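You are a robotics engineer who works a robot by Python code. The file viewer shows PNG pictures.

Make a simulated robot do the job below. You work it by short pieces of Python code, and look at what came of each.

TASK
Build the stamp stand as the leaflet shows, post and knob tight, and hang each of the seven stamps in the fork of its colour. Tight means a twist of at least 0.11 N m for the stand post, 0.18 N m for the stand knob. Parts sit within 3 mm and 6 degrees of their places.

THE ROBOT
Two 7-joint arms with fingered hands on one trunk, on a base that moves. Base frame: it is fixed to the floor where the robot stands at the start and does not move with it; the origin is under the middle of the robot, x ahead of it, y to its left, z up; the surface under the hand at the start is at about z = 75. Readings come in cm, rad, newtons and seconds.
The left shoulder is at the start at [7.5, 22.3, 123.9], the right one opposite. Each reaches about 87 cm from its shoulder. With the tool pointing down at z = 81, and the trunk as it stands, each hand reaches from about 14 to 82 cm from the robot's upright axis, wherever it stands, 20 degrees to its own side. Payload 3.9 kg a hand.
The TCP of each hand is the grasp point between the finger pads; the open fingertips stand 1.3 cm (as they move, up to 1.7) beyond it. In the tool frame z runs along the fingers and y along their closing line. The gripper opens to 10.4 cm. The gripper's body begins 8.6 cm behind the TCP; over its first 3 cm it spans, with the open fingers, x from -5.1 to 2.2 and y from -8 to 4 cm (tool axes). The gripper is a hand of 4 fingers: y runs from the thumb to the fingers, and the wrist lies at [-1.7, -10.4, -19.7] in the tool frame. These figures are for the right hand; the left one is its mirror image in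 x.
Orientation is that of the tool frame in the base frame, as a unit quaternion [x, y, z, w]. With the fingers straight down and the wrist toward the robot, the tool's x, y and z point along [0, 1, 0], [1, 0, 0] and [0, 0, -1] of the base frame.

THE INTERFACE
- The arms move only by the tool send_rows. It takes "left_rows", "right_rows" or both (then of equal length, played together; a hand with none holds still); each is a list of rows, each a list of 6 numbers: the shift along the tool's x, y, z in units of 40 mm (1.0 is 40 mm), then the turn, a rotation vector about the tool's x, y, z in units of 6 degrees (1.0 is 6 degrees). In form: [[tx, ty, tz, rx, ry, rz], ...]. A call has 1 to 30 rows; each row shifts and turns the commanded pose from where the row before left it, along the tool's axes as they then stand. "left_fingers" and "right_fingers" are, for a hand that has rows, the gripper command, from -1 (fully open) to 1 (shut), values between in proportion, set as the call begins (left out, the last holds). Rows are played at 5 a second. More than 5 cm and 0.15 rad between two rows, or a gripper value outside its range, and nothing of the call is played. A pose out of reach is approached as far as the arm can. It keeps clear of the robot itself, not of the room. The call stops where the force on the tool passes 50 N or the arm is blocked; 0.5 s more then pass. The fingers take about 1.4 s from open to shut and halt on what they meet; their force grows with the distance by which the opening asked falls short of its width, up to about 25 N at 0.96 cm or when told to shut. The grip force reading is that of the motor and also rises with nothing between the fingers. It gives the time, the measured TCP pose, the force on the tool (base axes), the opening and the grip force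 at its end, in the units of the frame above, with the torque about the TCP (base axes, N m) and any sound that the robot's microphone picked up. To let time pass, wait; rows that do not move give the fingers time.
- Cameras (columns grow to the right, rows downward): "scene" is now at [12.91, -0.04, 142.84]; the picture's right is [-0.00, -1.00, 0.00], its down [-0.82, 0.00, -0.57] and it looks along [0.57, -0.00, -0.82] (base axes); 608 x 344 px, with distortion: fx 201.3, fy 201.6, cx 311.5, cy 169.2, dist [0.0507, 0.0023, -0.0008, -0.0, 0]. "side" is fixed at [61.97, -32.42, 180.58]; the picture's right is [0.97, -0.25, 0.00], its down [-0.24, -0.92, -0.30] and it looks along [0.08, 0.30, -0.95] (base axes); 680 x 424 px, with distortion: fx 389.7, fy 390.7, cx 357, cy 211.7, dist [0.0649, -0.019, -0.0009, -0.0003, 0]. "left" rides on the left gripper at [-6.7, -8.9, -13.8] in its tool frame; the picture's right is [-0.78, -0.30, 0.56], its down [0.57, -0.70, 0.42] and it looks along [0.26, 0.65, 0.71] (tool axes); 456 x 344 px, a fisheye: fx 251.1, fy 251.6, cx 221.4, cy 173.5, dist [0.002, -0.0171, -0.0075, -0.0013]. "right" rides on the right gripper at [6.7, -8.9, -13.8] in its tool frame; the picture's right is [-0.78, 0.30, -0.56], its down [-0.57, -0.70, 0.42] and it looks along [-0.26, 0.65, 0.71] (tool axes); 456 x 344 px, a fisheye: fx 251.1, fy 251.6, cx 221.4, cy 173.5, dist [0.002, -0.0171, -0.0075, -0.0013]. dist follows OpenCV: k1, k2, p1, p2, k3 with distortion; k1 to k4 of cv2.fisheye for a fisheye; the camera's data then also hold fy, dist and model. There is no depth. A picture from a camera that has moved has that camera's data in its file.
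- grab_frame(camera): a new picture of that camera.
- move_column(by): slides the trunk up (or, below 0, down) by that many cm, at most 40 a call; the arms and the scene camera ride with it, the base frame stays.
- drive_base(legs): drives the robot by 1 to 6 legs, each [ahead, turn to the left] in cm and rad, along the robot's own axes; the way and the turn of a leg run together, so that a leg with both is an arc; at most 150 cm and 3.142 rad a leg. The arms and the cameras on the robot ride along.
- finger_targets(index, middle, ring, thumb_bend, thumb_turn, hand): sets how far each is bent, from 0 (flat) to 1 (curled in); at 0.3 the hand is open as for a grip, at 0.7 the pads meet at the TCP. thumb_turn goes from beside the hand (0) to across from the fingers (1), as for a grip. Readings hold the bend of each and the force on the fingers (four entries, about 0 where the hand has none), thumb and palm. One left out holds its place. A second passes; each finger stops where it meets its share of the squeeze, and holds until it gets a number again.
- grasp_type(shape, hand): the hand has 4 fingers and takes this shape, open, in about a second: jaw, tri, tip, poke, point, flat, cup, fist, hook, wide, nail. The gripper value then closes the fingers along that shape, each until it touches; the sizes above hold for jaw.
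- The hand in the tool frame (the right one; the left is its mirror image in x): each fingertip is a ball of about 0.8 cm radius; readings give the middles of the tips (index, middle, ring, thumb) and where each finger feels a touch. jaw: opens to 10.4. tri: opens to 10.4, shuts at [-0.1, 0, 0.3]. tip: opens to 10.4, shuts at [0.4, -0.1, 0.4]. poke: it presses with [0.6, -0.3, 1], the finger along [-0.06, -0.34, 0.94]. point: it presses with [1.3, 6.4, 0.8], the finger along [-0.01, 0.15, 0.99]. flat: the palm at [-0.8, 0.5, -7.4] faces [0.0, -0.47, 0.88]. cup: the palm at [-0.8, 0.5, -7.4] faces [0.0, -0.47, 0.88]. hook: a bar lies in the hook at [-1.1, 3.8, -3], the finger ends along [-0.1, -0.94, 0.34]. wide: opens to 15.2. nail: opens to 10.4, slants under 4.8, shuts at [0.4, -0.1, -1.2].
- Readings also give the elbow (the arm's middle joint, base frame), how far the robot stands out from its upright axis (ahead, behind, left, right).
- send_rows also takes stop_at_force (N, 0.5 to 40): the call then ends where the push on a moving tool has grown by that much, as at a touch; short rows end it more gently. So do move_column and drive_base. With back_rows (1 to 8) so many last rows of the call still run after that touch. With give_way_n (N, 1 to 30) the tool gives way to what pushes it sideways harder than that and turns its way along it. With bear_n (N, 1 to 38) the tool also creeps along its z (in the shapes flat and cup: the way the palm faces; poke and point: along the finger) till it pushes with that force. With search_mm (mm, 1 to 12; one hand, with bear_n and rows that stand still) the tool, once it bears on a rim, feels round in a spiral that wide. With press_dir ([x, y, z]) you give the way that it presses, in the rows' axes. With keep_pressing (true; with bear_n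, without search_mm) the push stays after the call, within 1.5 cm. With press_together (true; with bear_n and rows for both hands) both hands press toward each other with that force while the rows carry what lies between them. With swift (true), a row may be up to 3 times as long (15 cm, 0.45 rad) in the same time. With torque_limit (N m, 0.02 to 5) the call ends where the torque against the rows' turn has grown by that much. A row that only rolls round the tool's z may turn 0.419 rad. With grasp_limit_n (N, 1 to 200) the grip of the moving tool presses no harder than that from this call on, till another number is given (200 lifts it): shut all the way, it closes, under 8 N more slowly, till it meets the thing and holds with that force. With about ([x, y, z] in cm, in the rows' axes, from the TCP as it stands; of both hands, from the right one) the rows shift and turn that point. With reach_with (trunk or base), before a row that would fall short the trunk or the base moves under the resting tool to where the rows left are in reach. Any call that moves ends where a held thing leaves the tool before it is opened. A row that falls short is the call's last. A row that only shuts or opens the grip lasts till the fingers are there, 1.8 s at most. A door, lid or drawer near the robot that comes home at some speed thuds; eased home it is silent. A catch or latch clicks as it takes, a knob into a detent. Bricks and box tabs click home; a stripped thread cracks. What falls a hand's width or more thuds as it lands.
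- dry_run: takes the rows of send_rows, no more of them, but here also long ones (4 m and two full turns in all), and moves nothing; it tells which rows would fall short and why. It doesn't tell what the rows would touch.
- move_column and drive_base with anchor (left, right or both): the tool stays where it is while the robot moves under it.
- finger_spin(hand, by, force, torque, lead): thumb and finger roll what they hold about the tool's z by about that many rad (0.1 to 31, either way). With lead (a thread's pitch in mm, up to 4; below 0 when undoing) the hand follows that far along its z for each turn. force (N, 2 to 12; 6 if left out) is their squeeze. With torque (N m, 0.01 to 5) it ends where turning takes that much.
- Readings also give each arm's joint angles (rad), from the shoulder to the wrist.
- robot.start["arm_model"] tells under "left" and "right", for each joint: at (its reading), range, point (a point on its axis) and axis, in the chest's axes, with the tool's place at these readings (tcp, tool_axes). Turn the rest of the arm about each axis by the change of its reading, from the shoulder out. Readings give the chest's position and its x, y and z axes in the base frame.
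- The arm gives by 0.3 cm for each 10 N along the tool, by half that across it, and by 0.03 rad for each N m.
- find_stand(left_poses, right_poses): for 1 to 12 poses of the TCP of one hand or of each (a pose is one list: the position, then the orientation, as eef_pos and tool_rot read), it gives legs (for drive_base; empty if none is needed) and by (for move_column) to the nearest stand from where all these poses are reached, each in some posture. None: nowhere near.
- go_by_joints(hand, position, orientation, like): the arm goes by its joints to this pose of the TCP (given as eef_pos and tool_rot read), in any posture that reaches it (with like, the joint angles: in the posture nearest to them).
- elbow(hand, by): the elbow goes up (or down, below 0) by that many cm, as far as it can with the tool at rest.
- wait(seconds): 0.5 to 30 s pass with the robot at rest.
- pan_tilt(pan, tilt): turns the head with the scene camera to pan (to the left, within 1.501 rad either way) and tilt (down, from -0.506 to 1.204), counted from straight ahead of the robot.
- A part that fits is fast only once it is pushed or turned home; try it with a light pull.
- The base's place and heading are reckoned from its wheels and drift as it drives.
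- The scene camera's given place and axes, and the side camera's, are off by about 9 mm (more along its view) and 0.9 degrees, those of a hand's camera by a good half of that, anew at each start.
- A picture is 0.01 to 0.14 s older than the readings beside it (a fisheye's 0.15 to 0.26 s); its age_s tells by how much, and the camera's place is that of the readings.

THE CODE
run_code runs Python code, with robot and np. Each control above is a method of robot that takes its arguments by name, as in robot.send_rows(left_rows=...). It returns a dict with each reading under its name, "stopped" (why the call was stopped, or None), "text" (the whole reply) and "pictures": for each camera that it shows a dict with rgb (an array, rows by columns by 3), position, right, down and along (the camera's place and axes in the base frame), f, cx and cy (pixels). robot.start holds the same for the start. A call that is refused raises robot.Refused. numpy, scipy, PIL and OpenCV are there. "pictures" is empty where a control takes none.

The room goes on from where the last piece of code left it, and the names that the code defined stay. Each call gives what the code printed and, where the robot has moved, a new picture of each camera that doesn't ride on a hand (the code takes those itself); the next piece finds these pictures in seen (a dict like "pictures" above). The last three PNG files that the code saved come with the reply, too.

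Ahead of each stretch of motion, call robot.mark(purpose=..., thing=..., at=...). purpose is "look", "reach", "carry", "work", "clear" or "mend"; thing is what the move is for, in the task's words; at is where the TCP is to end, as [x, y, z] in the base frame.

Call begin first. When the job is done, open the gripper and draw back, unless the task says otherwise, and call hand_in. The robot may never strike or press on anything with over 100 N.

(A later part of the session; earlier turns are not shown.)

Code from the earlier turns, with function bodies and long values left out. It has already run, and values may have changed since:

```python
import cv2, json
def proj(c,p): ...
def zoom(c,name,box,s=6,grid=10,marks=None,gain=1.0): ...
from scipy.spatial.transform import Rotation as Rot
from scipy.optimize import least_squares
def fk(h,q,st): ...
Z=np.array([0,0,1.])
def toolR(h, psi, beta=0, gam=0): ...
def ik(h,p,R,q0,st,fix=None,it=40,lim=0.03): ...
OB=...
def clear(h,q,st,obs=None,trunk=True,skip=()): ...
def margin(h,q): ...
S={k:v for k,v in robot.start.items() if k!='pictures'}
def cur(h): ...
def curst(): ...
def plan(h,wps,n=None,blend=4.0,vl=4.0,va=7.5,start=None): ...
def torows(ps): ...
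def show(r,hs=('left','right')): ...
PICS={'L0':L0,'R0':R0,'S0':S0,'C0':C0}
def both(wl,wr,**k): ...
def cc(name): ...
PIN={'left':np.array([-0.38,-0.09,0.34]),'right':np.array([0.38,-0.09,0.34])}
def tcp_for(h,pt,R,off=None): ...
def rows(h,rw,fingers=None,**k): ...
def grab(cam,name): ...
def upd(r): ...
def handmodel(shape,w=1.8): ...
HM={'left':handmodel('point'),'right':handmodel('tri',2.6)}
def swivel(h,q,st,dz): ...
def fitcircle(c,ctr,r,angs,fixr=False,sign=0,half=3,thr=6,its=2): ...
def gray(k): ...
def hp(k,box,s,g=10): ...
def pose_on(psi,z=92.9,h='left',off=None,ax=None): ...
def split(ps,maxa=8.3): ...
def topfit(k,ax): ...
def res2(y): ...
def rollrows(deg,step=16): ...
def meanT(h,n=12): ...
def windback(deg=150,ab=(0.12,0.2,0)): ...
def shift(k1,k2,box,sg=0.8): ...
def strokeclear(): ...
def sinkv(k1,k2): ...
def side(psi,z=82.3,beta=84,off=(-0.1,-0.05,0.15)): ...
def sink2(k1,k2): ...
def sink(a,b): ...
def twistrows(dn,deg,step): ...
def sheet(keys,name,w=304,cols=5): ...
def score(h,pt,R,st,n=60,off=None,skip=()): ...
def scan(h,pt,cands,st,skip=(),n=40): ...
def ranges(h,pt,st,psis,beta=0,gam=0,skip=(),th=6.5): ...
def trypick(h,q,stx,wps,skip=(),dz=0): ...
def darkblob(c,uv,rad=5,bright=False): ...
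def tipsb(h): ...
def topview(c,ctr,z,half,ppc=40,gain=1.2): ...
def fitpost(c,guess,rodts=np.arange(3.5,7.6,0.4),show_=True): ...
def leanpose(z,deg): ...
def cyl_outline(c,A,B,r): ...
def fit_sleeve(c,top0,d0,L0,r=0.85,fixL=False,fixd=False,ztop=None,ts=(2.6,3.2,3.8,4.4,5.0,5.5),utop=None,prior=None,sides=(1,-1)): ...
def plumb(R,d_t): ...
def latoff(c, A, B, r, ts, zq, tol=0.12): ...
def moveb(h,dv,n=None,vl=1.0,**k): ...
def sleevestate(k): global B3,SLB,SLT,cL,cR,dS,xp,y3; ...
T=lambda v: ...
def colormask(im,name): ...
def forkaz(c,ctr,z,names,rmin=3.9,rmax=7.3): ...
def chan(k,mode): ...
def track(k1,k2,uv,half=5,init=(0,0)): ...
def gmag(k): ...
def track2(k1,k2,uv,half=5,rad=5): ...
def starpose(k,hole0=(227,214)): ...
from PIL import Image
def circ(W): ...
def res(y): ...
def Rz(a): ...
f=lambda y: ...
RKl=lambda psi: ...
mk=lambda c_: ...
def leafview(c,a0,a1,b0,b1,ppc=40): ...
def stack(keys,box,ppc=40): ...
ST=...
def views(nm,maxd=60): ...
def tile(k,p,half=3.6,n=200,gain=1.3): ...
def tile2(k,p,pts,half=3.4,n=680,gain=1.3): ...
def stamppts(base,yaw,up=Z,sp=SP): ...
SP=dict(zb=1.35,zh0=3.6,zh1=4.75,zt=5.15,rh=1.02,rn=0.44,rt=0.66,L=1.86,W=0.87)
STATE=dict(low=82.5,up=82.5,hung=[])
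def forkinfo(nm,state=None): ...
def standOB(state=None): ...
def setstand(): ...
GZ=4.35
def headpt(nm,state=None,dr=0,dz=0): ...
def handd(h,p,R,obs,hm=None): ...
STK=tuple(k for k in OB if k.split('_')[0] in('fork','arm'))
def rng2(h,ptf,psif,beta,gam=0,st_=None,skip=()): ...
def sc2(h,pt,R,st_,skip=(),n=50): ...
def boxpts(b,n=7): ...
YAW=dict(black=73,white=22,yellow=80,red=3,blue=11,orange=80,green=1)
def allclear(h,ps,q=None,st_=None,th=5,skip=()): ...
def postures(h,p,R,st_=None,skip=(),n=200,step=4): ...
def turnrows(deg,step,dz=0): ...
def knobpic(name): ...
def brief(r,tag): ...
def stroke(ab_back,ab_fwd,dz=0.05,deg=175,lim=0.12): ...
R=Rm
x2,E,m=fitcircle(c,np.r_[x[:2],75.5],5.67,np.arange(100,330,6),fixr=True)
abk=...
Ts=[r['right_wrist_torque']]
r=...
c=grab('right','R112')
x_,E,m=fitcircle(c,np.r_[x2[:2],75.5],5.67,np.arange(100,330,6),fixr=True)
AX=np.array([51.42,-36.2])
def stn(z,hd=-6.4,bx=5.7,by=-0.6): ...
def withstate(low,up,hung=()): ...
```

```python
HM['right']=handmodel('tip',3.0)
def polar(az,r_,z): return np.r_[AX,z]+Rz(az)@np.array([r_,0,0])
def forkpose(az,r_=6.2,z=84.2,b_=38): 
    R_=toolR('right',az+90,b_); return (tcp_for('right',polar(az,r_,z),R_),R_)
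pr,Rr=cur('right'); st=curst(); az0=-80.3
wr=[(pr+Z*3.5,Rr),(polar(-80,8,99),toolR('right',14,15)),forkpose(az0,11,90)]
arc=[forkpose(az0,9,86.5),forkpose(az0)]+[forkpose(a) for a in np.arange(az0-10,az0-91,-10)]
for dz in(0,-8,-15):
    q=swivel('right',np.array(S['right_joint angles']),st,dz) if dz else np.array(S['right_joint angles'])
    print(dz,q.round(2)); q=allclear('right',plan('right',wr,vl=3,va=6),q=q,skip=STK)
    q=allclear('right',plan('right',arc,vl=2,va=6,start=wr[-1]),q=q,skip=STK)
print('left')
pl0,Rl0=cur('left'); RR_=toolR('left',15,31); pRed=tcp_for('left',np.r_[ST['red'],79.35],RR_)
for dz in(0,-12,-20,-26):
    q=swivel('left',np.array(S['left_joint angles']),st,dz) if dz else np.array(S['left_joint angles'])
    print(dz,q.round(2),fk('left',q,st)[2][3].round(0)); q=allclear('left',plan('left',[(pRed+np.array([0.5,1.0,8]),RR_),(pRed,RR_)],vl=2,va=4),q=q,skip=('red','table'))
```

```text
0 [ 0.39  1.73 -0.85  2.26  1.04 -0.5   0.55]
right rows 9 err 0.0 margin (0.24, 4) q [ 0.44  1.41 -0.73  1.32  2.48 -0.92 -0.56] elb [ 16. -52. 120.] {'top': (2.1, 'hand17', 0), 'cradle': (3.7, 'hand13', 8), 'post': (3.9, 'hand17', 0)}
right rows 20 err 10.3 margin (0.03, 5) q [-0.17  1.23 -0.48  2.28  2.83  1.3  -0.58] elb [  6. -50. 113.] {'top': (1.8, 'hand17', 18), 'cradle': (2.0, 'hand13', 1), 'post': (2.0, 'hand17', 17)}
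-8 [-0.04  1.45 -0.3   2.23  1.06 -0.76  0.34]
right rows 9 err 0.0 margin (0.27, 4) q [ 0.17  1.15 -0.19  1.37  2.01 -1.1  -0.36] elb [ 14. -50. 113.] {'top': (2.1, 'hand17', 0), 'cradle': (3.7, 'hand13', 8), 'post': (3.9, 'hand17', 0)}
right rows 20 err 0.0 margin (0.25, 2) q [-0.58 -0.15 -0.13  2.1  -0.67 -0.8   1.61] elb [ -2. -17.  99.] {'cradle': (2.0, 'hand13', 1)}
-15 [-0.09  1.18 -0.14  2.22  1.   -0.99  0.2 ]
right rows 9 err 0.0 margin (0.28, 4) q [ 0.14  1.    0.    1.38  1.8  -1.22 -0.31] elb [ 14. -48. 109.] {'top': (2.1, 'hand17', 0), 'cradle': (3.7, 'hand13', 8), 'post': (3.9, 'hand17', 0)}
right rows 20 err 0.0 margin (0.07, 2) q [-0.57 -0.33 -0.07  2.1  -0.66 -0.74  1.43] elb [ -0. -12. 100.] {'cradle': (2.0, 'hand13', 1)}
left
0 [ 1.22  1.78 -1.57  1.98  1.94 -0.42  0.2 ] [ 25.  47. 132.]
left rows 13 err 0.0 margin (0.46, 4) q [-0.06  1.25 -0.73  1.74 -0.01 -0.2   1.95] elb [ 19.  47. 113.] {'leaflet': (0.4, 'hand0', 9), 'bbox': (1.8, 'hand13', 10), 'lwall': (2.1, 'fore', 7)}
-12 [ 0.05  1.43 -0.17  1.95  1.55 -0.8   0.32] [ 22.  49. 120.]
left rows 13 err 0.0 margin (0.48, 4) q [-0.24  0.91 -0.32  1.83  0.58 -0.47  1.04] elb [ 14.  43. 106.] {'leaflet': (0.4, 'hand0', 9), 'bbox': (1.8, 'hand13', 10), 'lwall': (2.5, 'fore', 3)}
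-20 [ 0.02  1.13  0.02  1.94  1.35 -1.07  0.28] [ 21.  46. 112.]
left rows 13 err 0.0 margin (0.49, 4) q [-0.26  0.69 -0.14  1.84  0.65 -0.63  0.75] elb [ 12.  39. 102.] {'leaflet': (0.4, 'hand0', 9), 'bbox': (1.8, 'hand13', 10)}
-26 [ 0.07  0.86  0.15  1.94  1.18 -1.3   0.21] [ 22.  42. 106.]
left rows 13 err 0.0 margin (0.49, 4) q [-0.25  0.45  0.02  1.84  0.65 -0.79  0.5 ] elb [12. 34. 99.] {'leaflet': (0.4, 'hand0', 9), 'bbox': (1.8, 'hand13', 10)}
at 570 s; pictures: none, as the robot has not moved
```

```python
def minclear(h,ps,q,st_,skip=()):
    w=(99,); mm=(9,0); me=0
    for pp,RR in ps[1:]:
        q,e=ik(h,pp,RR,q,st_); w=min(w,clear(h,q,st_,skip=skip)); mm=min(mm,margin(h,q)); me=max(me,e)
    return q,w,mm,round(me,1)
ql=swivel('left',np.array(S['left_joint angles']),st,-18)
for psi in(0,6,12,18):
    for b_ in(27,31):
        R_=toolR('left',psi,b_); p_=tcp_for('left',np.r_[ST['red'],79.35],R_); o=[]
        for off in((0,1.3,2.3),(0.3,0.5,2.3)):
            o.append(minclear('left',plan('left',[(p_+np.array([3,3.5,8]),R_),(p_+np.array(off),R_),(p_,R_)],vl=1.2,va=4,blend=1),ql,st,('red','table'))[1])
        Rp=toolR('left',9.7+psi-3,b_); print(psi,b_,o,'place',handd('left',tcp_for('left',headpt('red',dz=0.4),Rp),Rp,{k:b for k,b in OB.items() if k not in('fork_red','red')}),handd('left',tcp_for('left',headpt('red',dr=2.7,dz=0.4),Rp),Rp,{k:b for k,b in OB.items() if k not in('fork_red','red')}))
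def forkpose(az,dl=0,r_=6.2,z=84.2,b_=38): 
    R_=toolR('right',az+90+dl,b_); return (tcp_for('right',polar(az,r_,z),R_),R_)
for d0,d1,d2 in((-30,-10,20),(-20,-10,10),(-25,-25,10)):
  for dz in(-8,-14):
    print(d0,d1,d2,dz); q=swivel('right',np.array(S['right_joint angles']),st,dz); withstate(54.7,54.7)
    wr=[(pr+Z*3.5,Rr),(polar(-15,9,99),toolR('right',45,15)),forkpose(9.7,d0,10.5,89.5),forkpose(9.7,d0)]
    q,w,mm,me=minclear('right',plan('right',wr,vl=2,va=5),q,st,('fork_yellow','arm_yellow')); print('  in ',w,mm,me,q.round(2))
    for a0,da,db in((9.7,d0,d1),(-80.3,d1,d2)):
        W=(99,);MM=(9,0)
        for t in np.linspace(0,1,19):
            a=a0-90*t; withstate(a+45,a+45,['red','blue']); q,e=ik('right',*forkpose(a,da+(db-da)*t),q,st); W=min(W,clear('right',q,st,skip=('fork_yellow','arm_yellow'))); MM=min(MM,margin('right',q))
        print('  arc',W,MM,round(e,1),q.round(2),fk('right',q,st)[2][3].round(0))
withstate(54.7,54.7)
```

```text
0 27 [(0.6, 'bbox', 'hand13'), (1.0, 'bbox', 'hand13')] place (1.6, 'fork_black', 6) (2.1, 'leaflet', 5)
0 31 [(0.3, 'bbox', 'hand13'), (0.7, 'bbox', 'hand13')] place (2.0, 'fork_black', 16) (1.7, 'leaflet', 5)
6 27 [(0.8, 'bbox', 'hand13'), (1.0, 'bbox', 'hand13')] place (1.9, 'fork_black', 6) (2.2, 'leaflet', 5)
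6 31 [(0.6, 'bbox', 'hand13'), (0.7, 'bbox', 'hand13')] place (2.2, 'fork_black', 16) (1.6, 'leaflet', 5)
12 27 [(0.9, 'leaflet', 'fore'), (0.9, 'leaflet', 'fore')] place (2.2, 'fork_black', 16) (2.3, 'leaflet', 5)
12 31 [(1.0, 'bbox', 'hand13'), (1.0, 'bbox', 'hand13')] place (2.4, 'fork_black', 16) (1.8, 'leaflet', 5)
18 27 [(-0.2, 'leaflet', 'fore'), (-0.2, 'leaflet', 'fore')] place (2.5, 'fork_black', 16) (2.6, 'leaflet', 5)
18 31 [(0.7, 'leaflet', 'fore'), (0.7, 'leaflet', 'fore')] place (2.7, 'fork_black', 16) (2.1, 'leaflet', 5)
-30 -10 20 -8
  in  (1.5, 'fork_orange', 'hand18') (0.03, 4) 8.6 [ 1.13  0.44 -0.53  0.06  1.54 -1.82 -1.36]
  arc (1.9, 'fork_orange', 'hand9') (0.03, 1) 125.7 [ 2.94  0.24 -0.12  0.06  2.83 -1.98 -2.97] [ 15. -12. 155.]
  arc (5.0, 'trunk', 'upper') (0.03, 1) 118.2 [ 2.94  0.03 -0.36  0.06  2.83 -1.98 -2.97] [ 15.  -6. 152.]
-30 -10 20 -14
  in  (0.2, 'fork_orange', 'hand19') (0.03, 4) 4.1 [ 1.13  0.44 -0.53  0.06  1.54 -1.82 -1.36]
  arc (1.9, 'fork_orange', 'hand9') (0.03, 1) 125.7 [ 2.94  0.24 -0.12  0.06  2.83 -1.98 -2.97] [ 15. -12. 155.]
  arc (5.0, 'trunk', 'upper') (0.03, 1) 118.2 [ 2.94  0.03 -0.36  0.06  2.83 -1.98 -2.97] [ 15.  -6. 152.]
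-20 -10 10 -8
  in  (1.5, 'fork_black', 'hand6') (0.03, 4) 24.8 [ 1.11  0.43 -0.64  0.16  1.57 -1.88 -1.41]
  arc (-0.9, 'fork_orange', 'hand18') (0.03, 1) 126.1 [ 2.94  0.14  0.07  0.06  2.83 -1.98 -2.97] [ 15. -10. 154.]
  arc (4.9, 'trunk', 'upper') (0.03, 1) 121.5 [ 2.94  0.24 -0.07  0.06  2.83 -1.98 -2.97] [ 15. -12. 155.]
-20 -10 10 -14
  in  (-0.7, 'top', 'hand19') (0.03, 4) 22.7 [ 1.24  0.34 -0.7   0.24  1.54 -1.87 -1.57]
  arc (-1.3, 'fork_orange', 'hand18') (0.03, 1) 126.1 [ 2.94  0.14  0.07  0.06  2.83 -1.98 -2.97] [ 15. -10. 154.]
  arc (4.9, 'trunk', 'upper') (0.03, 1) 121.5 [ 2.94  0.24 -0.07  0.06  2.83 -1.98 -2.97] [ 15. -12. 155.]
-25 -25 10 -8
  in  (1.8, 'top', 'hand17') (0.03, 4) 10.3 [ 1.34  0.28 -0.65  0.06  1.51 -1.79 -1.64]
  arc (2.3, 'fork_orange', 'hand18') (0.03, 1) 125.8 [ 2.94  0.17  0.01  0.06  2.83 -1.98 -2.97] [ 15. -11. 155.]
  arc (4.9, 'trunk', 'upper') (0.03, 1) 119.8 [ 2.94  0.16 -0.29  0.06  2.83 -1.98 -2.97] [ 15. -10. 154.]
-25 -25 10 -14
  in  (0.4, 'fork_black', 'hand17') (0.03, 4) 21.3 [ 1.29  0.32 -0.62  0.06  1.51 -1.8  -1.59]
  arc (2.3, 'fork_orange', 'hand18') (0.03, 1) 125.8 [ 2.94  0.17  0.01  0.06  2.83 -1.98 -2.97] [ 15. -11. 155.]
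  arc (4.9, 'trunk', 'upper') (0.03, 1) 119.8 [ 2.94  0.16 -0.29  0.06  2.83 -1.98 -2.97] [ 15. -10. 154.]
at 570 s; pictures: none, as the robot has not moved
```

```python
for dz in(-8,-12):
    ql=swivel('left',np.array(S['left_joint angles']),st,dz)
    for psi,b_ in((10,28),(12,28),(14,29)):
        R_=toolR('left',psi,b_); p_=tcp_for('left',np.r_[ST['red'],79.35],R_)
        print(dz,psi,b_,end=' '); allclear('left',plan('left',[(p_+np.array([2.5,2.5,8]),R_),(p_+np.array([0.1,0.7,2.3]),R_),(p_,R_)],vl=1.2,va=4,blend=1),ql,th=3.5,skip=('red','table'))
for d0,d1 in((0,20),(10,25),(-10,20)):
  for dz in(-6,-10):
    q=swivel('right',np.array(S['right_joint angles']),st,dz); withstate(54.7,54.7)
    wr=[(pr+Z*3.5,Rr),(polar(-80,8.5,98),toolR('right',14,15)),forkpose(-80.3,d0,10.5,89.5,35),forkpose(-80.3,d0,b_=35)]
    q,w,mm,me=minclear('right',plan('right',wr,vl=2,va=5),q,st,('fork_green','arm_green')); print(d0,d1,dz,'  in ',w,mm,me,q.round(2))
    W=(99,);MM=(9,0)
    for t in np.linspace(0,1,19):
        a=-80.3-90*t; withstate(a+135,a+135,['red']); q,e=ik('right',*forkpose(a,d0+(d1-d0)*t,b_=35),q,st); W=min(W,clear('right',q,st,skip=('fork_green','arm_green'))); MM=min(MM,margin('right',q))
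    print('  arc',W,MM,round(e,1),q.round(2),fk('right',q,st)[2][3].round(0))
withstate(54.7,54.7)
```

```text
-8 10 28 left rows 18 err 0.0 margin (0.53, 4) q [-0.17  1.07 -0.45  1.82  0.6  -0.4   1.09] elb [ 16.  46. 109.] {'bbox': (1.2, 'hand13', 14), 'leaflet': (1.6, 'hand0', 13), 'lwall': (2.5, 'fore', 5)}
-8 12 28 left rows 18 err 0.0 margin (0.53, 4) q [-0.18  1.05 -0.44  1.83  0.54 -0.42  1.15] elb [ 16.  45. 109.] {'bbox': (1.3, 'hand13', 14), 'leaflet': (1.4, 'hand0', 13), 'lwall': (2.5, 'fore', 5)}
-8 14 29 left rows 18 err 0.0 margin (0.52, 4) q [-0.2   1.02 -0.42  1.83  0.49 -0.43  1.19] elb [ 15.  45. 108.] {'leaflet': (1.4, 'hand0', 13), 'bbox': (1.4, 'hand13', 14), 'lwall': (2.4, 'fore', 5)}
-12 10 28 left rows 18 err 0.0 margin (0.54, 4) q [-0.2   0.97 -0.35  1.83  0.67 -0.48  0.93] elb [ 15.  44. 107.] {'bbox': (1.2, 'hand13', 14), 'leaflet': (1.6, 'hand0', 13), 'lwall': (2.8, 'fore', 3)}
-12 12 28 left rows 18 err 0.0 margin (0.54, 4) q [-0.21  0.95 -0.34  1.84  0.6  -0.5   0.99] elb [ 15.  44. 107.] {'bbox': (1.3, 'hand13', 14), 'leaflet': (1.4, 'hand0', 13), 'lwall': (2.8, 'fore', 2)}
-12 14 29 left rows 18 err 0.0 margin (0.53, 4) q [-0.23  0.92 -0.33  1.84  0.56 -0.5   1.03] elb [ 14.  43. 106.] {'leaflet': (1.4, 'hand0', 13), 'bbox': (1.4, 'hand13', 14), 'lwall': (2.7, 'fore', 3)}
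0 20 -6   in  (1.8, 'top', 'hand17') (0.27, 4) 0.0 [ 0.11  1.14 -0.32  1.5   1.96 -0.88 -0.35]
  arc (2.3, 'fork_orange', 'hand6') (0.34, 4) 0.0 [-0.59  0.27 -0.14  2.17 -0.22 -0.79  1.43] [ -5. -28. 100.]
0 20 -10   in  (1.8, 'top', 'hand17') (0.27, 4) 0.0 [ 0.07  1.05 -0.2   1.5   1.83 -0.96 -0.31]
  arc (2.3, 'fork_orange', 'hand6') (0.34, 4) 0.0 [-0.58  0.2  -0.12  2.18 -0.2  -0.8   1.34] [ -5. -26.  99.]
10 25 -6   in  (1.8, 'top', 'hand17') (0.27, 4) 0.0 [ 0.23  1.08 -0.35  1.36  1.98 -1.08 -0.51]
  arc (2.1, 'fork_orange', 'hand6') (0.33, 4) 0.0 [-0.59  0.34 -0.12  2.18 -0.1  -0.76  1.35] [ -6. -30. 101.]
10 25 -10   in  (1.8, 'top', 'hand17') (0.27, 4) 0.0 [ 0.2   1.01 -0.25  1.36  1.88 -1.13 -0.49]
  arc (2.1, 'fork_orange', 'hand6') (0.33, 4) 0.0 [-0.58  0.3  -0.11  2.18 -0.09 -0.77  1.29] [ -5. -29. 100.]
-10 20 -6   in  (1.8, 'top', 'hand17') (0.27, 4) 0.0 [ 0.01  1.2  -0.32  1.64  1.88 -0.67 -0.14]
  arc (2.3, 'fork_orange', 'hand6') (0.34, 4) 0.0 [-0.59  0.28 -0.14  2.17 -0.22 -0.79  1.44] [ -5. -29. 100.]
-10 20 -10   in  (1.8, 'top', 'hand17') (0.27, 4) 0.0 [-0.04  1.08 -0.19  1.64  1.74 -0.77 -0.1 ]
  arc (2.3, 'fork_orange', 'hand6') (0.34, 4) 0.0 [-0.58  0.19 -0.11  2.18 -0.2  -0.8   1.33] [ -5. -26.  99.]
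at 570 s; pictures: none, as the robot has not moved
```

```python
HM['right']=handmodel('tri',4.0); pr,Rr=cur('right')
wr=[(pr+Z*3.8,Rr),(polar(-80,8.5,98.5),toolR('right',14,15)),forkpose(-80.3,0,11,91,33)]
pr_=plan('right',wr,vl=2.6,va=5.5,blend=2.5); pr_=[pr_[0]]*2+pr_; allclear('right',pr_)
robot.mark(purpose='clear',thing='stand knob',at=[float(v) for v in wr[-1][0].round(1)])
r=upd(robot.send_rows(right_rows=torows(pr_),right_fingers=0.2,grasp_limit_n=6)); show(r,('right',))
robot.mark(purpose='reach',thing='red stamp',at=[59.7,27.3,79.7])
r=upd(robot.grasp_type(shape='tip',hand='right')); r=upd(robot.grasp_type(shape='tip',hand='left'))
r=upd(robot.elbow(hand='left',by=-12)); show(r)
c=grab('right','R113'); d=grab('left','L113')
x_,E,m=fitcircle(c,np.r_[AX,75.5],5.67,np.arange(0,360,6),fixr=True); print(x_.round(2),len(E),round(m,3),forkaz(c,x_[:2],84.3,['red','blue','green','yellow']))
zoom(c,'a.png',(0,60,300,344),s=4,grid=20,gain=1.3); zoom(d,'b.png',(200,150,360,344),s=5,grid=20,gain=1.3,marks=proj(d,np.vstack([stamppts(np.r_[ST['red'],75],3,sp=SP),stamppts(np.r_[ST['blue'],75],11,sp=SP)])))
```

```text
right rows 12 err 0.0 margin (0.24, 4) q [ 0.43  1.48 -0.74  1.44  2.42 -0.83 -0.51] elb [ 15. -52. 122.] {'top': (1.9, 'hand11', 0), 'fork_black': (2.8, 'hand14', 0), 'fork_white': (3.1, 'hand18', 0), 'arm_black': (3.2, 'hand14', 0), 'post': (3.3, 'hand18', 0), 'arm_white': (3.3, 'hand18', 0), 'fork_orange': (4.5, 'hand16', 0), 'arm_orange': (4.5, 'hand16', 0)}
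t 575.2 stopped None
right [ 53.19 -47.56  90.33] psi 9.5 z [-0.091  0.542 -0.836] F [0.0, -0.1, 0.2] T [0.01, -0.01, -0.01] w 4.17 gf 0.2 ff [0.1, 0.0, 0.0, 0.0, 0.0, 0.0]
   q [ 0.382  1.468 -0.686  1.443  2.405 -0.838 -0.508] elb [14.8, -52.14, 121.44] (4.5, 'cradle', 'hand10') chest z 124.48
   right joints allow a turn about the tool's z of : [2.967, -0.873]
t 579.3 stopped None
left [63.82 28.93 98.71] psi -14.6 z [-0.09  -0.331 -0.939] F [-0.5, -0.8, -0.1] T [-0.03, -0.01, -0.02] w 10.38 gf 0.1 ff [0.0, 0.0, 0.0, 0.1, 0.1, 0.0]
   q [ 0.058  1.473 -0.194  1.951  1.578 -0.77   0.321] elb [21.94, 49.04, 121.13] (3.0, 'lwall', 'fore') chest z 124.23
right [ 53.2  -47.58  90.36] psi 9.4 z [-0.092  0.541 -0.836] F [0.4, 0.4, -0.1] T [0.0, 0.0, 0.0] w 9.46 gf 0.0 ff [0.0, 0.0, 0.0, 0.0, 0.0, 0.1]
   q [ 0.386  1.477 -0.689  1.449  2.407 -0.836 -0.504] elb [14.8, -52.14, 121.44] (4.6, 'cradle', 'hand10') chest z 124.23
[ 51.46 -36.09   5.67] 48 0.037 {'red': (99.6, 5.36, np.float64(4.86)), 'blue': (188.6, 5.22, np.float64(4.57)), 'green': (277.6, 5.14, np.float64(4.77)), 'yellow': (7.2, 5.99, np.float64(2.03))}
at 579 s; pictures: scene, side, a.png, b.png
```

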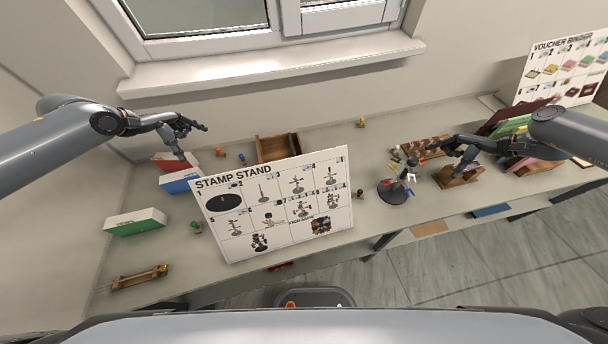

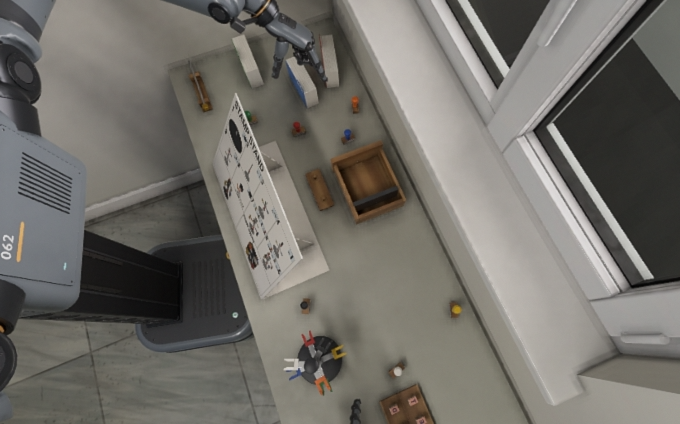

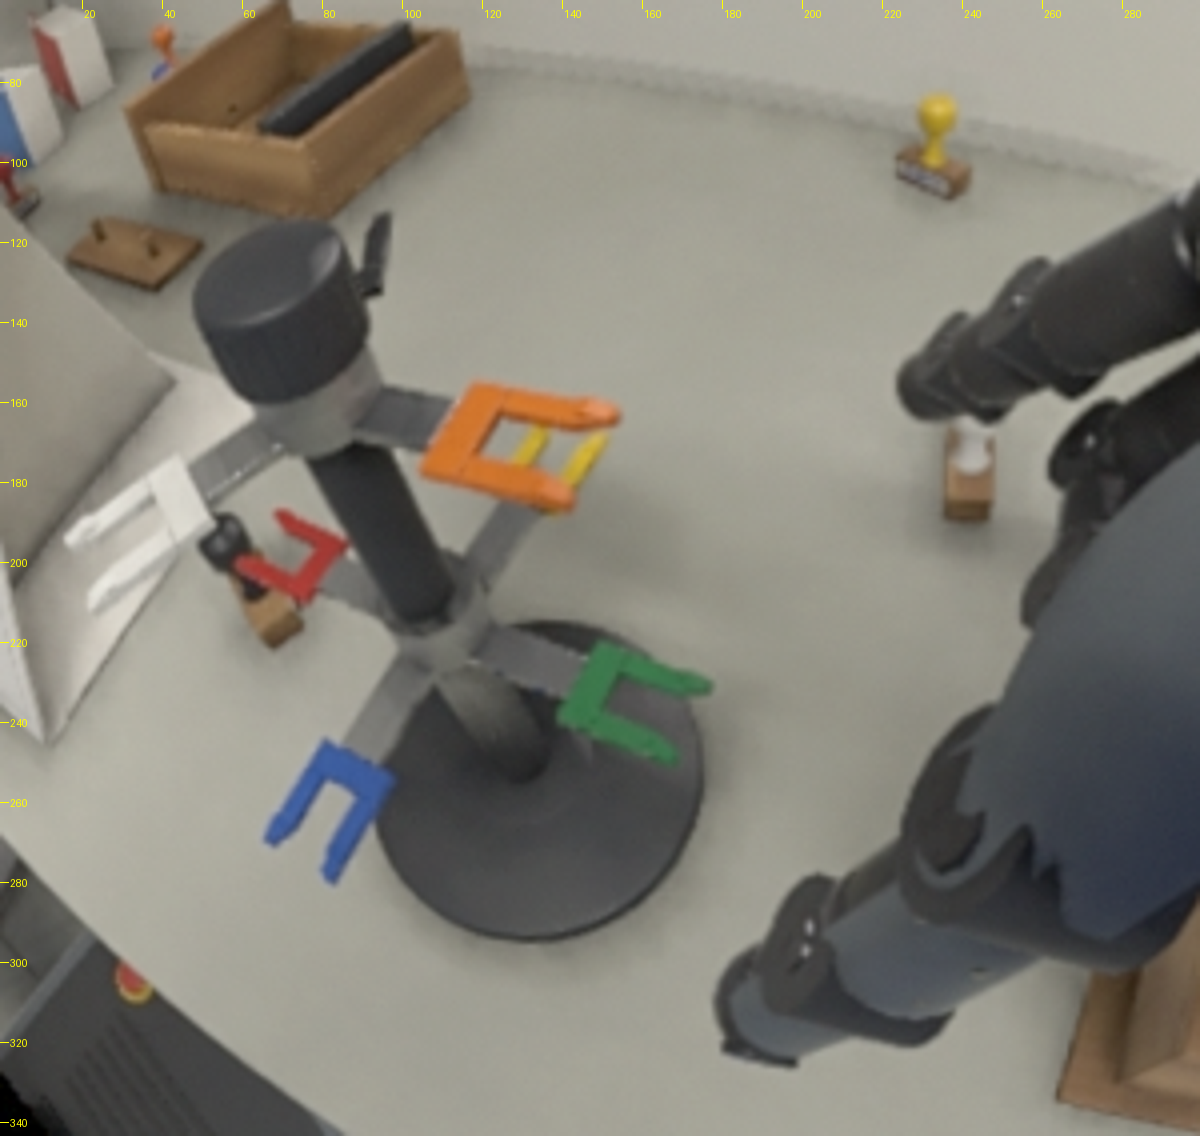

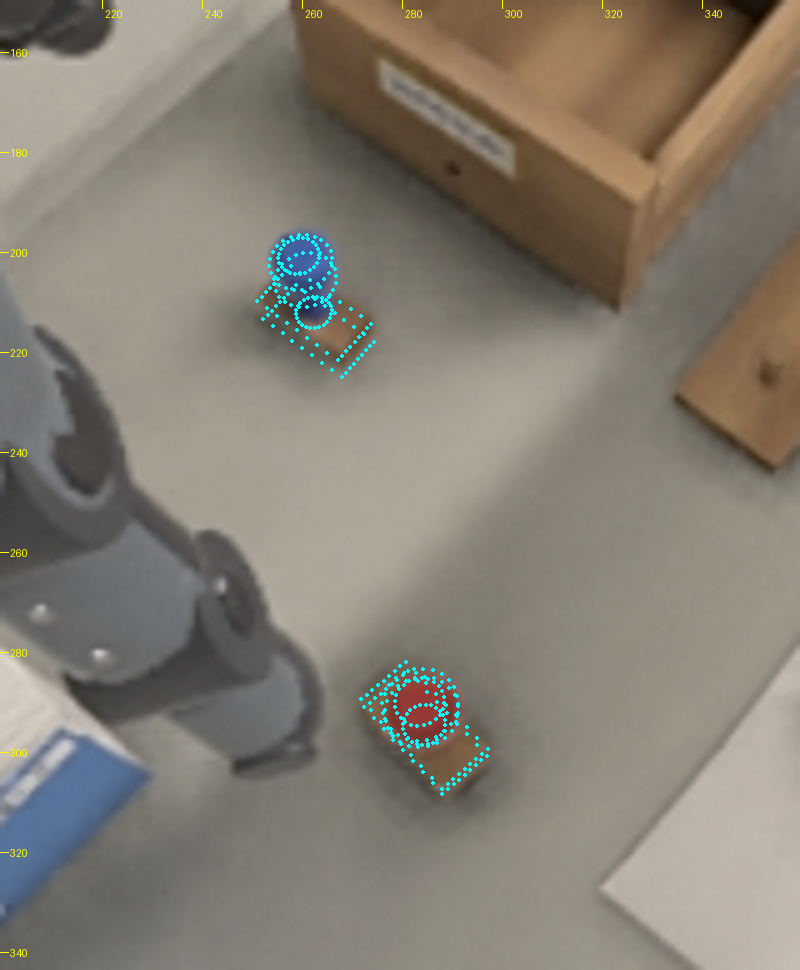

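```python
from scipy.ndimage import map_coordinates
def stampR(x): return Rot.from_rotvec([np.radians(x[4]),np.radians(x[5]),0]).as_matrix()@Rz(x[3])
def stampw(x,P):   # x = head-grip point (stamp height GZ), yaw, tilts
    return np.array(x[:3])+(np.array(P)-GZ*Z)@stampR(x).T
_an=np.radians(np.arange(0,360,7.5)); _C=np.stack([np.cos(_an),np.sin(_an),0*_an],1)
def stampedges(c,x):
    sp=SP; cam=stampR(x).T@(np.array(c['position'])-x[:3])+GZ*Z; P=[];Tn=[]
    H=np.vstack([z*Z+r_*_C for z,r_ in((sp['zt'],sp['rt']),(sp['zh1'],sp['rh']),(sp['zh0'],sp['rh']))]); uv=proj(c,stampw(x,H)).astype(np.float32)
    idx=cv2.convexHull(uv,returnPoints=False)[:,0]; hull=uv[idx]
    for i in range(len(idx)):
        a_,b_=H[idx[i]],H[idx[(i+1)%len(idx)]]; L_=np.linalg.norm(b_-a_); n=max(1,int(L_/0.15))
        for t in (np.arange(n)+.5)/n: P.append(a_+t*(b_-a_)); Tn.append((b_-a_)/L_)
    Nk=np.vstack([z*Z+r_*_C for z,r_ in((sp['zh0'],0.5),(sp['zb'],0.75))]); nh=cv2.convexHull(proj(c,stampw(x,Nk)).astype(np.float32))
    lo=np.array([-sp['L'],-sp['W'],0]); hi=np.array([sp['L'],sp['W'],sp['zb']])
    for ax in range(3):
        o=[i for i in range(3) if i!=ax]
        for s1 in(0,1):
            for s2 in(0,1):
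                vis=lambda a,s:(cam[a]>hi[a]) if s else (cam[a]<lo[a])
                if not(vis(o[0],s1) or vis(o[1],s2)): continue
                n=int((hi[ax]-lo[ax])/0.17)
                for t in (np.arange(n)+.5)/n*0.9+0.05:
                    p=np.zeros(3); p[ax]=lo[ax]+t*(hi[ax]-lo[ax]); p[o[0]]=(lo,hi)[s1][o[0]]; p[o[1]]=(lo,hi)[s2][o[1]]
                    u=proj(c,stampw(x,p)); u=(float(u[0]),float(u[1]))
                    if cv2.pointPolygonTest(hull,u,True)>-1.5 or cv2.pointPolygonTest(nh,u,True)>-1: continue
                    P.append(p); Tn.append(np.eye(3)[ax])
    return np.array(P),np.array(Tn)
def coloredge(c,uv,n,half):
    im=c.get('_f')
    if im is None:
        f=c['rgb'].astype(np.float32); g=f.mean(2,keepdims=True); im=np.concatenate([g,2.0*(f-g)],2); c['_f']=im
    t=np.arange(-half-0.75,half+0.76,0.25); X=uv[:,None,:]+t[None,:,None]*n[:,None,:]
    V=np.stack([map_coordinates(im[...,k],[X[...,1],X[...,0]],order=1,mode='nearest') for k in range(4)],-1)
    G=np.linalg.norm(V[:,6:]-V[:,:-6],axis=2); tt=t[3:-3]; W=G*np.exp(-0.5*(tt/(1.2*half))**2); j=W.argmax(1); out=[]
    for i,jj in enumerate(j):
        s_=slice(max(0,jj-3),jj+4); w=np.maximum(G[i,s_]-0.6*G[i,jj],0)+1e-9; out.append(((w*tt[s_]).sum()/w.sum(),G[i,jj] if 0<jj<len(tt)-1 else 0))
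    return np.array(out)
def fitstamp(cs,x0,free=(0,1,3),mask=None,halves=(3,2,1.5),prior=None):
    x=np.array(x0,float); free=list(free); cs=cs if isinstance(cs,list) else [cs]
    for half in halves:
        dat=[]
        for ci,c in enumerate(cs):
            P,Tn=stampedges(c,x); uv=proj(c,stampw(x,P)); d_=proj(c,stampw(x,P+0.01*Tn))-uv; n=np.stack([d_[:,1],-d_[:,0]],1); n/=np.linalg.norm(n,axis=1)[:,None]+1e-9
            E=coloredge(c,uv,n,half); ok=E[:,1]>7
            if mask is not None: ok&=mask(ci,uv)
            dat.append((c,P[ok],n[ok],(uv+n*E[:,:1])[ok],np.minimum(E[ok,1]/20,1)))
        def f(y):
            x_=x.copy(); x_[free]=y; o=[w*np.sum((proj(c,stampw(x_,P))-q)*n,1) for c,P,n,q,w in dat]
            if prior is not None: o.append((y-np.array(x0)[free])/np.array(prior)[free]*0.5)
            return np.concatenate(o)
        s_=least_squares(f,x[free],loss='soft_l1',f_scale=0.4); x[free]=s_.x
    return x,float(np.median(np.abs(s_.fun))),len(s_.fun)
def stile(k,x,half=3.6,n=600,gain=1.3,extra=None):
    c=cc(k); pts=stampw(x,stampedges(c,np.array(x,float))[0])
    if extra is not None: pts=np.vstack([pts,extra])
    return tile2(k,stampw(x,2.8*Z),pts,half,n,gain)
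ims=[]
for nm,ks in(('red',['L113','L89','L99']),('blue',['L113','L97','L105'])):
    for k in ks:
        x,e,n=fitstamp(cc(k),np.r_[ST[nm],75+GZ,YAW[nm],0,0]); print(nm,k,x.round(2),round(e,2),n); ims.append(stile(k,x,n=450))
Image.fromarray(np.vstack([np.hstack(ims[:3]),np.hstack(ims[3:])])).save('a.png')
```

```text
red L113 [59.55 27.38 79.35  2.46  0.    0.  ] 0.31 139
red L89 [59.6  27.35 79.35  4.91  0.    0.  ] 0.29 144
red L99 [59.67 27.32 79.35  5.99  0.    0.  ] 0.39 130
blue L113 [73.2  21.35 79.35  9.64  0.    0.  ] 0.39 138
blue L97 [73.29 21.29 79.35 12.55  0.    0.  ] 0.38 156
blue L105 [73.31 21.33 79.35 14.64  0.    0.  ] 0.37 141
at 579 s; pictures: a.png
```

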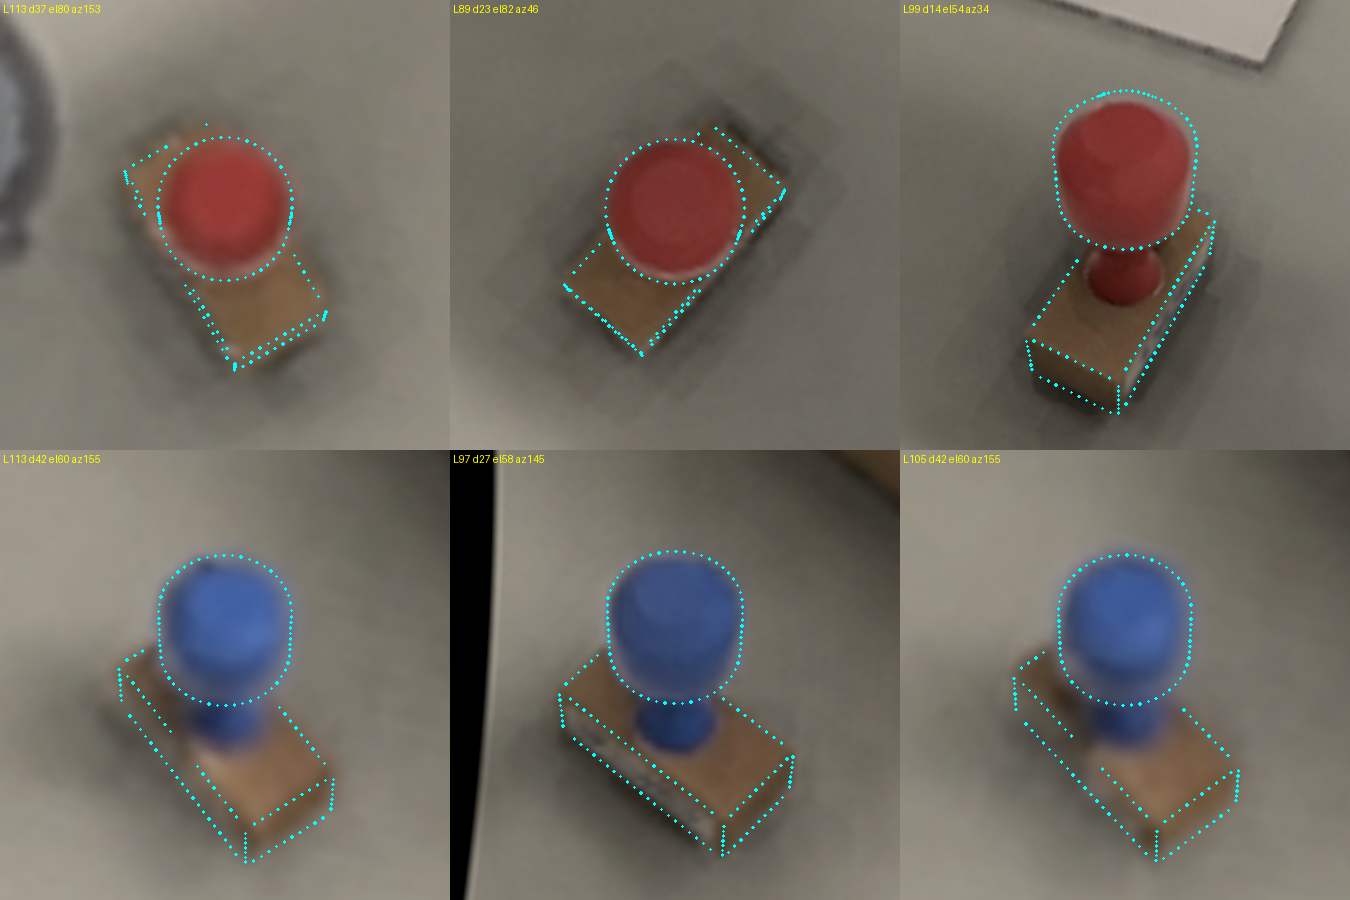

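```python
SP.update(rh=0.98,zt=5.08,zh1=4.7); GZ=4.3
ST['red']=(59.62,27.34); YAW['red']=5.5; ST['blue']=(73.28,21.3); YAW['blue']=12.5
for k in ST: OB[k]=(np.r_[ST[k],77.6],np.array([1.9,1.05,2.6]),Rz(YAW[k]))
AX=np.array([51.45,-36.12]); withstate(53.5,53.5); st=curst()
HM['right']=handmodel('tip',3.0); HM['left']=handmodel('tip',3.4)
azg=-81.5
wr=[forkpose(azg,0,7.3,86.6,35),forkpose(azg,0,5.8,84.25,35)]
arc=[forkpose(azg-90*t,20*t,5.8,84.25,35) for t in np.linspace(0.1,1,10)]
q=allclear('right',plan('right',wr,vl=1.5,va=4,blend=1),skip=('fork_green',))
q2=allclear('right',plan('right',arc,vl=1,va=3,blend=1,start=wr[-1]),q=q,skip=STK)
print(robot.dry_run(right_rows=torows(plan('right',wr+arc,vl=2,va=5,blend=1)))['text'][:300])
RR_=toolR('left',13,28); pRed=tcp_for('left',np.r_[ST['red'],75+GZ],RR_)
wl=[(pRed+np.array([2.8,2.6,8.5]),RR_),(pRed+np.array([0.35,0.95,3.2]),RR_)]
ql=allclear('left',plan('left',wl,vl=2.0,va=4,blend=2))
```

```text
right rows 7 err 0.0 margin (0.46, 5) q [ 0.34  1.39 -0.75  1.52  2.37 -0.67 -0.5 ] elb [ 15. -52. 119.] {'fork_orange': (2.8, 'hand6', 6), 'cradle': (3.0, 'hand5', 6), 'arm_green': (3.4, 'hand17', 6), 'fork_yellow': (4.5, 'hand17', 6), 'arm_yellow': (4.9, 'hand17', 6)}
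right rows 25 err 7.2 margin (0.03, 3) q [ 1.38  1.48 -2.23  2.29  2.83  1.07 -0.02] elb [ 22. -50. 129.] {'post': (0.3, 'hand17', 24), 'top': (0.8, 'hand16', 24), 'cradle': (2.9, 'hand8', 2)}
every row is in reach
right fingertips at the last pose, as now bent (base frame): [[49.2, -41.6, 84.9], [42.2, -38.7, 87.7], [40.3, -39.3, 87.3], [42.7, -32.0, 84.5]]
left rows 12 err 0.0 margin (0.52, 4) q [-0.24  1.06 -0.31  1.92  0.62 -0.52  1.09] elb [ 15.  46. 109.] {'leaflet': (1.2, 'hand0', 10), 'bbox': (1.5, 'hand13', 11), 'lwall': (2.5, 'fore', 3), 'red': (3.3, 'hand19', 11)}
at 582 s; pictures: scene, side
```

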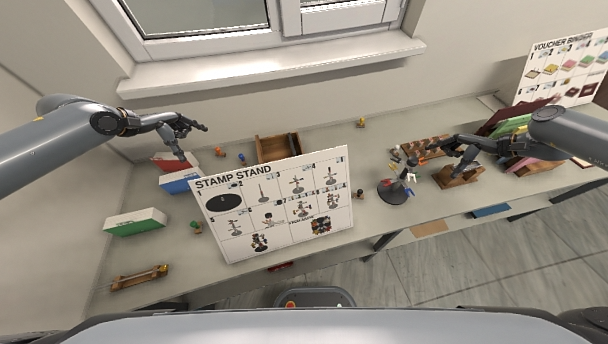

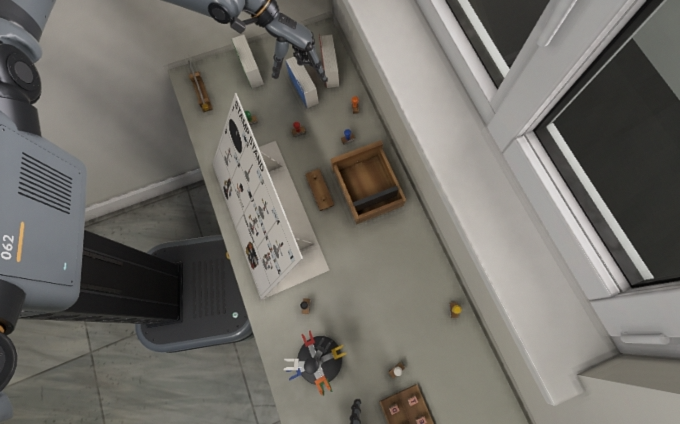

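```python
r=upd(robot.elbow(hand='right',by=-9))
wr=[forkpose(azg,0,7.6,87.0,35),forkpose(azg,0,5.8,84.25,35)]
pl_,pr_=both(wl,wr,vl=1.9,va=4,blend=1.5)
allclear('left',pl_); q=allclear('right',pr_,skip=('fork_green',)); allclear('right',plan('right',arc,vl=1,va=3,blend=1,start=wr[-1]),q=q,skip=STK)
r=upd(robot.send_rows(left_rows=torows(pl_),right_rows=torows(pr_),left_fingers=0.33,right_fingers=0.38)); show(r)
c=grab('right','R114'); d=grab('left','L114'); print(S['left_fingertips'],S['right_fingertips'])
x,e,n=fitstamp(d,np.r_[ST['red'],75+GZ,YAW['red'],0,0],mask=lambda i,uv:uv[:,0]>0); print(x.round(2),e,n)
stile('L114',x,half=5,n=800).save('a.png'); zoom(c,'b.png',(80,100,300,300),s=5,grid=20,gain=1.3)
```

```text
left rows 12 err 0.0 margin (0.53, 4) q [-0.25  1.04 -0.3   1.92  0.62 -0.52  1.07] elb [ 15.  46. 109.] {'leaflet': (1.2, 'hand0', 10), 'bbox': (1.5, 'hand13', 11), 'lwall': (2.6, 'fore', 2), 'red': (3.3, 'hand19', 11)}
right rows 12 err 0.0 margin (0.95, 6) q [ 0.04  1.07 -0.2   1.55  1.83 -0.92 -0.28] elb [ 11. -49. 110.] {'fork_orange': (2.8, 'hand6', 11), 'cradle': (3.0, 'hand5', 11), 'arm_green': (3.4, 'hand17', 11), 'fork_yellow': (4.5, 'hand17', 11), 'arm_yellow': (4.9, 'hand17', 11)}
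right rows 25 err 0.0 margin (0.33, 4) q [-0.58  0.18 -0.12  2.18 -0.24 -0.81  1.36] elb [ -4. -26.  99.] {'cradle': (2.9, 'hand8', 2), 'post': (4.0, 'hand17', 23)}
t 588.3 stopped None
left [60.   28.93 82.45] psi 13.1 z [ 0.104 -0.457 -0.884] F [0.4, 0.4, 0.7] T [0.0, -0.02, 0.0] w 3.55 gf 0.0 ff [0.1, 0.1, 0.0, 0.0, 0.0, 0.0]
   q [-0.243  1.028 -0.291  1.913  0.634 -0.534  1.049] elb [14.7, 45.1, 108.82] (1.4, 'bbox', 'hand13') chest z 124.42
right [ 52.5  -42.29  84.49] psi 8.4 z [-0.082  0.57  -0.818] F [0.7, -0.4, -0.6] T [0.03, 0.02, 0.0] w 3.26 gf 0.0 ff [0.0, 0.0, 0.0, 0.1, 0.1, 0.0]
   q [ 0.037  1.061 -0.188  1.559  1.824 -0.923 -0.271] elb [11.2, -48.6, 110.24] (1.6, 'fork_green', 'hand11') chest z 124.42
   left joints allow a turn about the tool's z of : [0.349, -2.443]
   right joints allow a turn about the tool's z of : [3.142, -1.047]
[[-0.94, 2.41, 0.42], [1.07, -0.26, -4.48], [3.0, -0.67, -5.45], [-0.04, -2.52, 0.32]] [[0.91, 2.32, 0.41], [-1.08, -0.28, -4.55], [-3.03, -0.72, -5.41], [0.03, -2.47, 0.32]]
[59.52 27.32 79.3   6.09  0.    0.  ] 0.18681721830019035 113
at 588 s; pictures: scene, side, a.png, b.png
```

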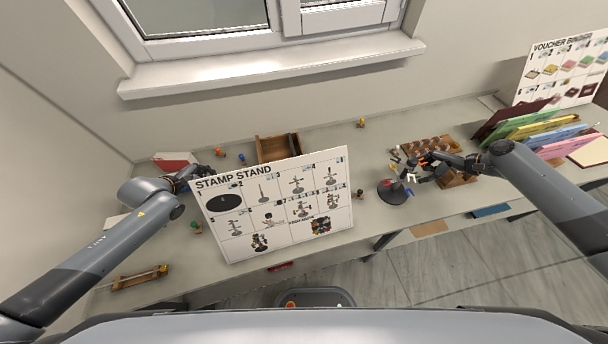

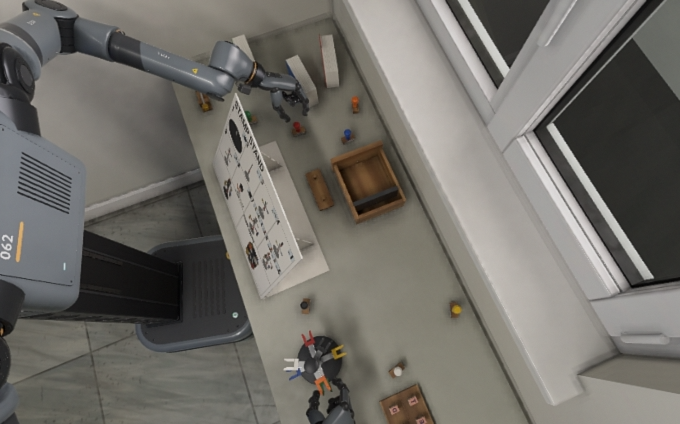

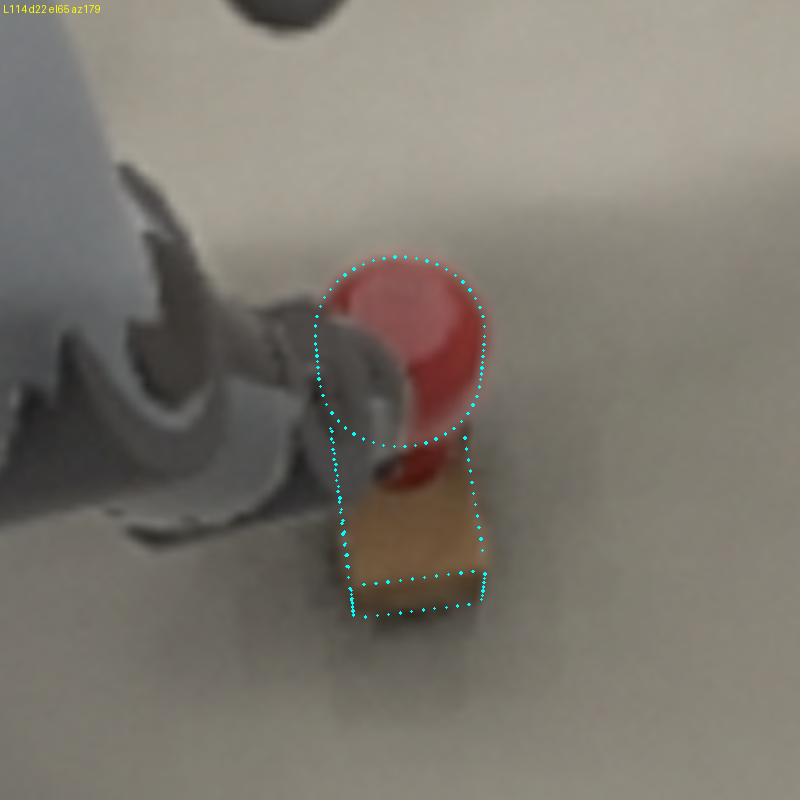

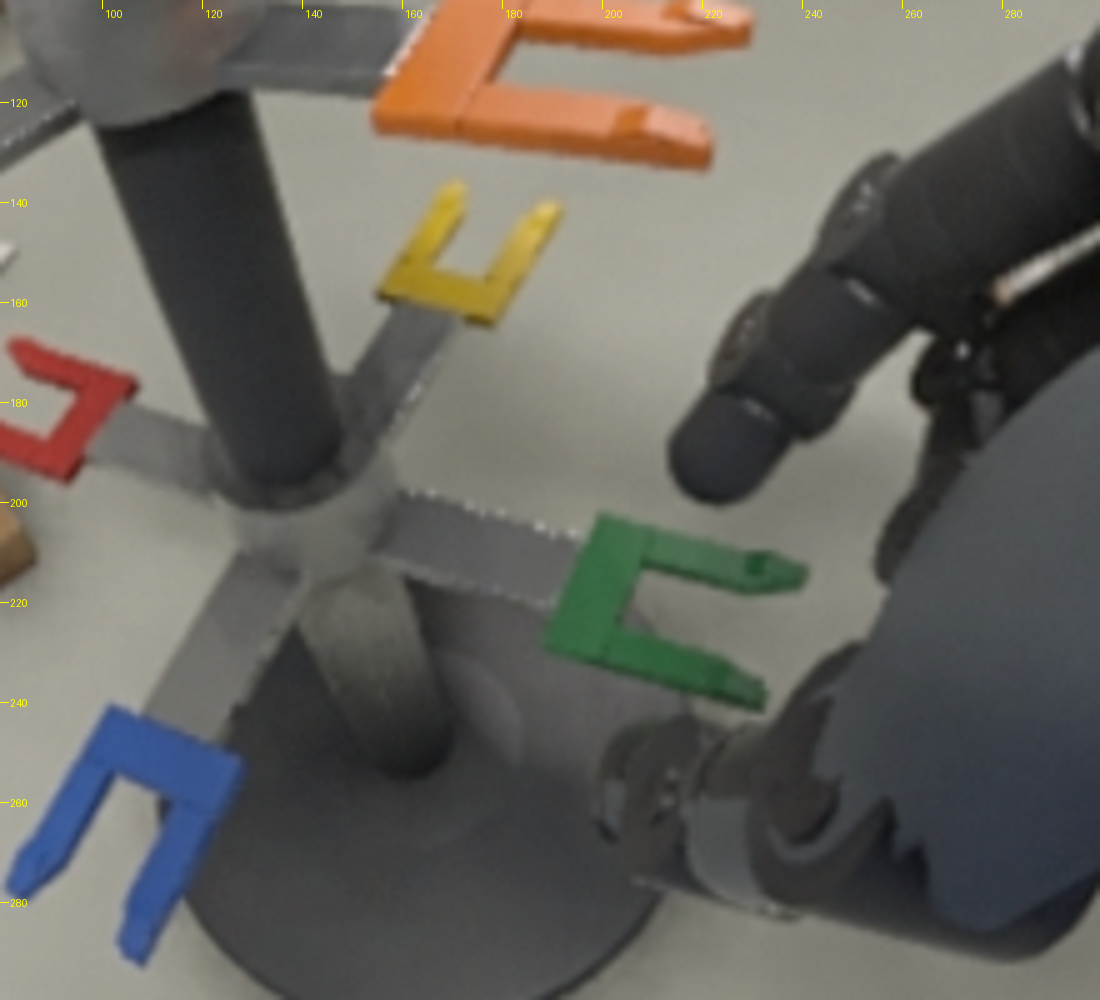

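```python
PINL=np.array([-0.42,-0.06,0.36]); PINR=np.array([0.42,-0.08,0.36]); PIN['left']=PINL; PIN['right']=PINR
def descend(h,key,target,n=4,**kw):
    global R
    pm,Rm=PICS[key]['tool']; R=Rm; dv=tcp_for(h,target,Rm)-pm; print('dv',dv.round(2))
    wl_=np.array([0.45,0.4,0.15,0]+[0]*(n-4)); wz=np.array([0.2,0.35,0.3,0.15]) if n==4 else np.ones(n)/n
    return rows(h,[T(dv*np.array([a,a,b])) for a,b in zip(wl_,wz)],**kw)
r=descend('left','L114',np.array([59.55,27.32,75+GZ]))
d=grab('left','L115'); pm,Rm=PICS['L115']['tool']
x,e,n=fitstamp(d,np.r_[59.55,27.32,75+GZ,YAW['red'],0,0],mask=lambda i,uv:(uv[:,0]>236)|((uv[:,1]<213)&(uv[:,0]>205))); print(x.round(2),e,n,'in tool',(Rm.T@(x[:3]-pm)).round(2))
stile('L115',x,half=4.5,n=800,extra=tipsb('left')).save('a.png')
```

```text
dv [-0.52 -1.   -3.06]
t 589.4 stopped None
left [59.5  27.94 79.53] psi 13.1 z [ 0.101 -0.457 -0.884] F [-0.1, 0.6, 0.2] T [-0.01, 0.01, -0.05] w 3.55 gf 0.0 ff [0.0, 0.0, 0.0, 0.0, 0.0, 0.0]
   q [-0.234  0.946 -0.332  1.859  0.559 -0.511  1.037] elb [14.44, 43.82, 106.87] (1.4, 'red', 'hand11') chest z 124.43
   left joints allow a turn about the tool's z of : [0.349, -2.443]
   tips [[-0.94, 2.41, 0.42], [1.07, -0.26, -4.48], [3.0, -0.67, -5.45], [-0.04, -2.52, 0.32]]
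[59.62 27.44 79.3   6.72  0.    0.  ] 0.24632236453481993 64 in tool [-0.35  0.01  0.4 ]
at 589 s; pictures: scene, side, a.png
```

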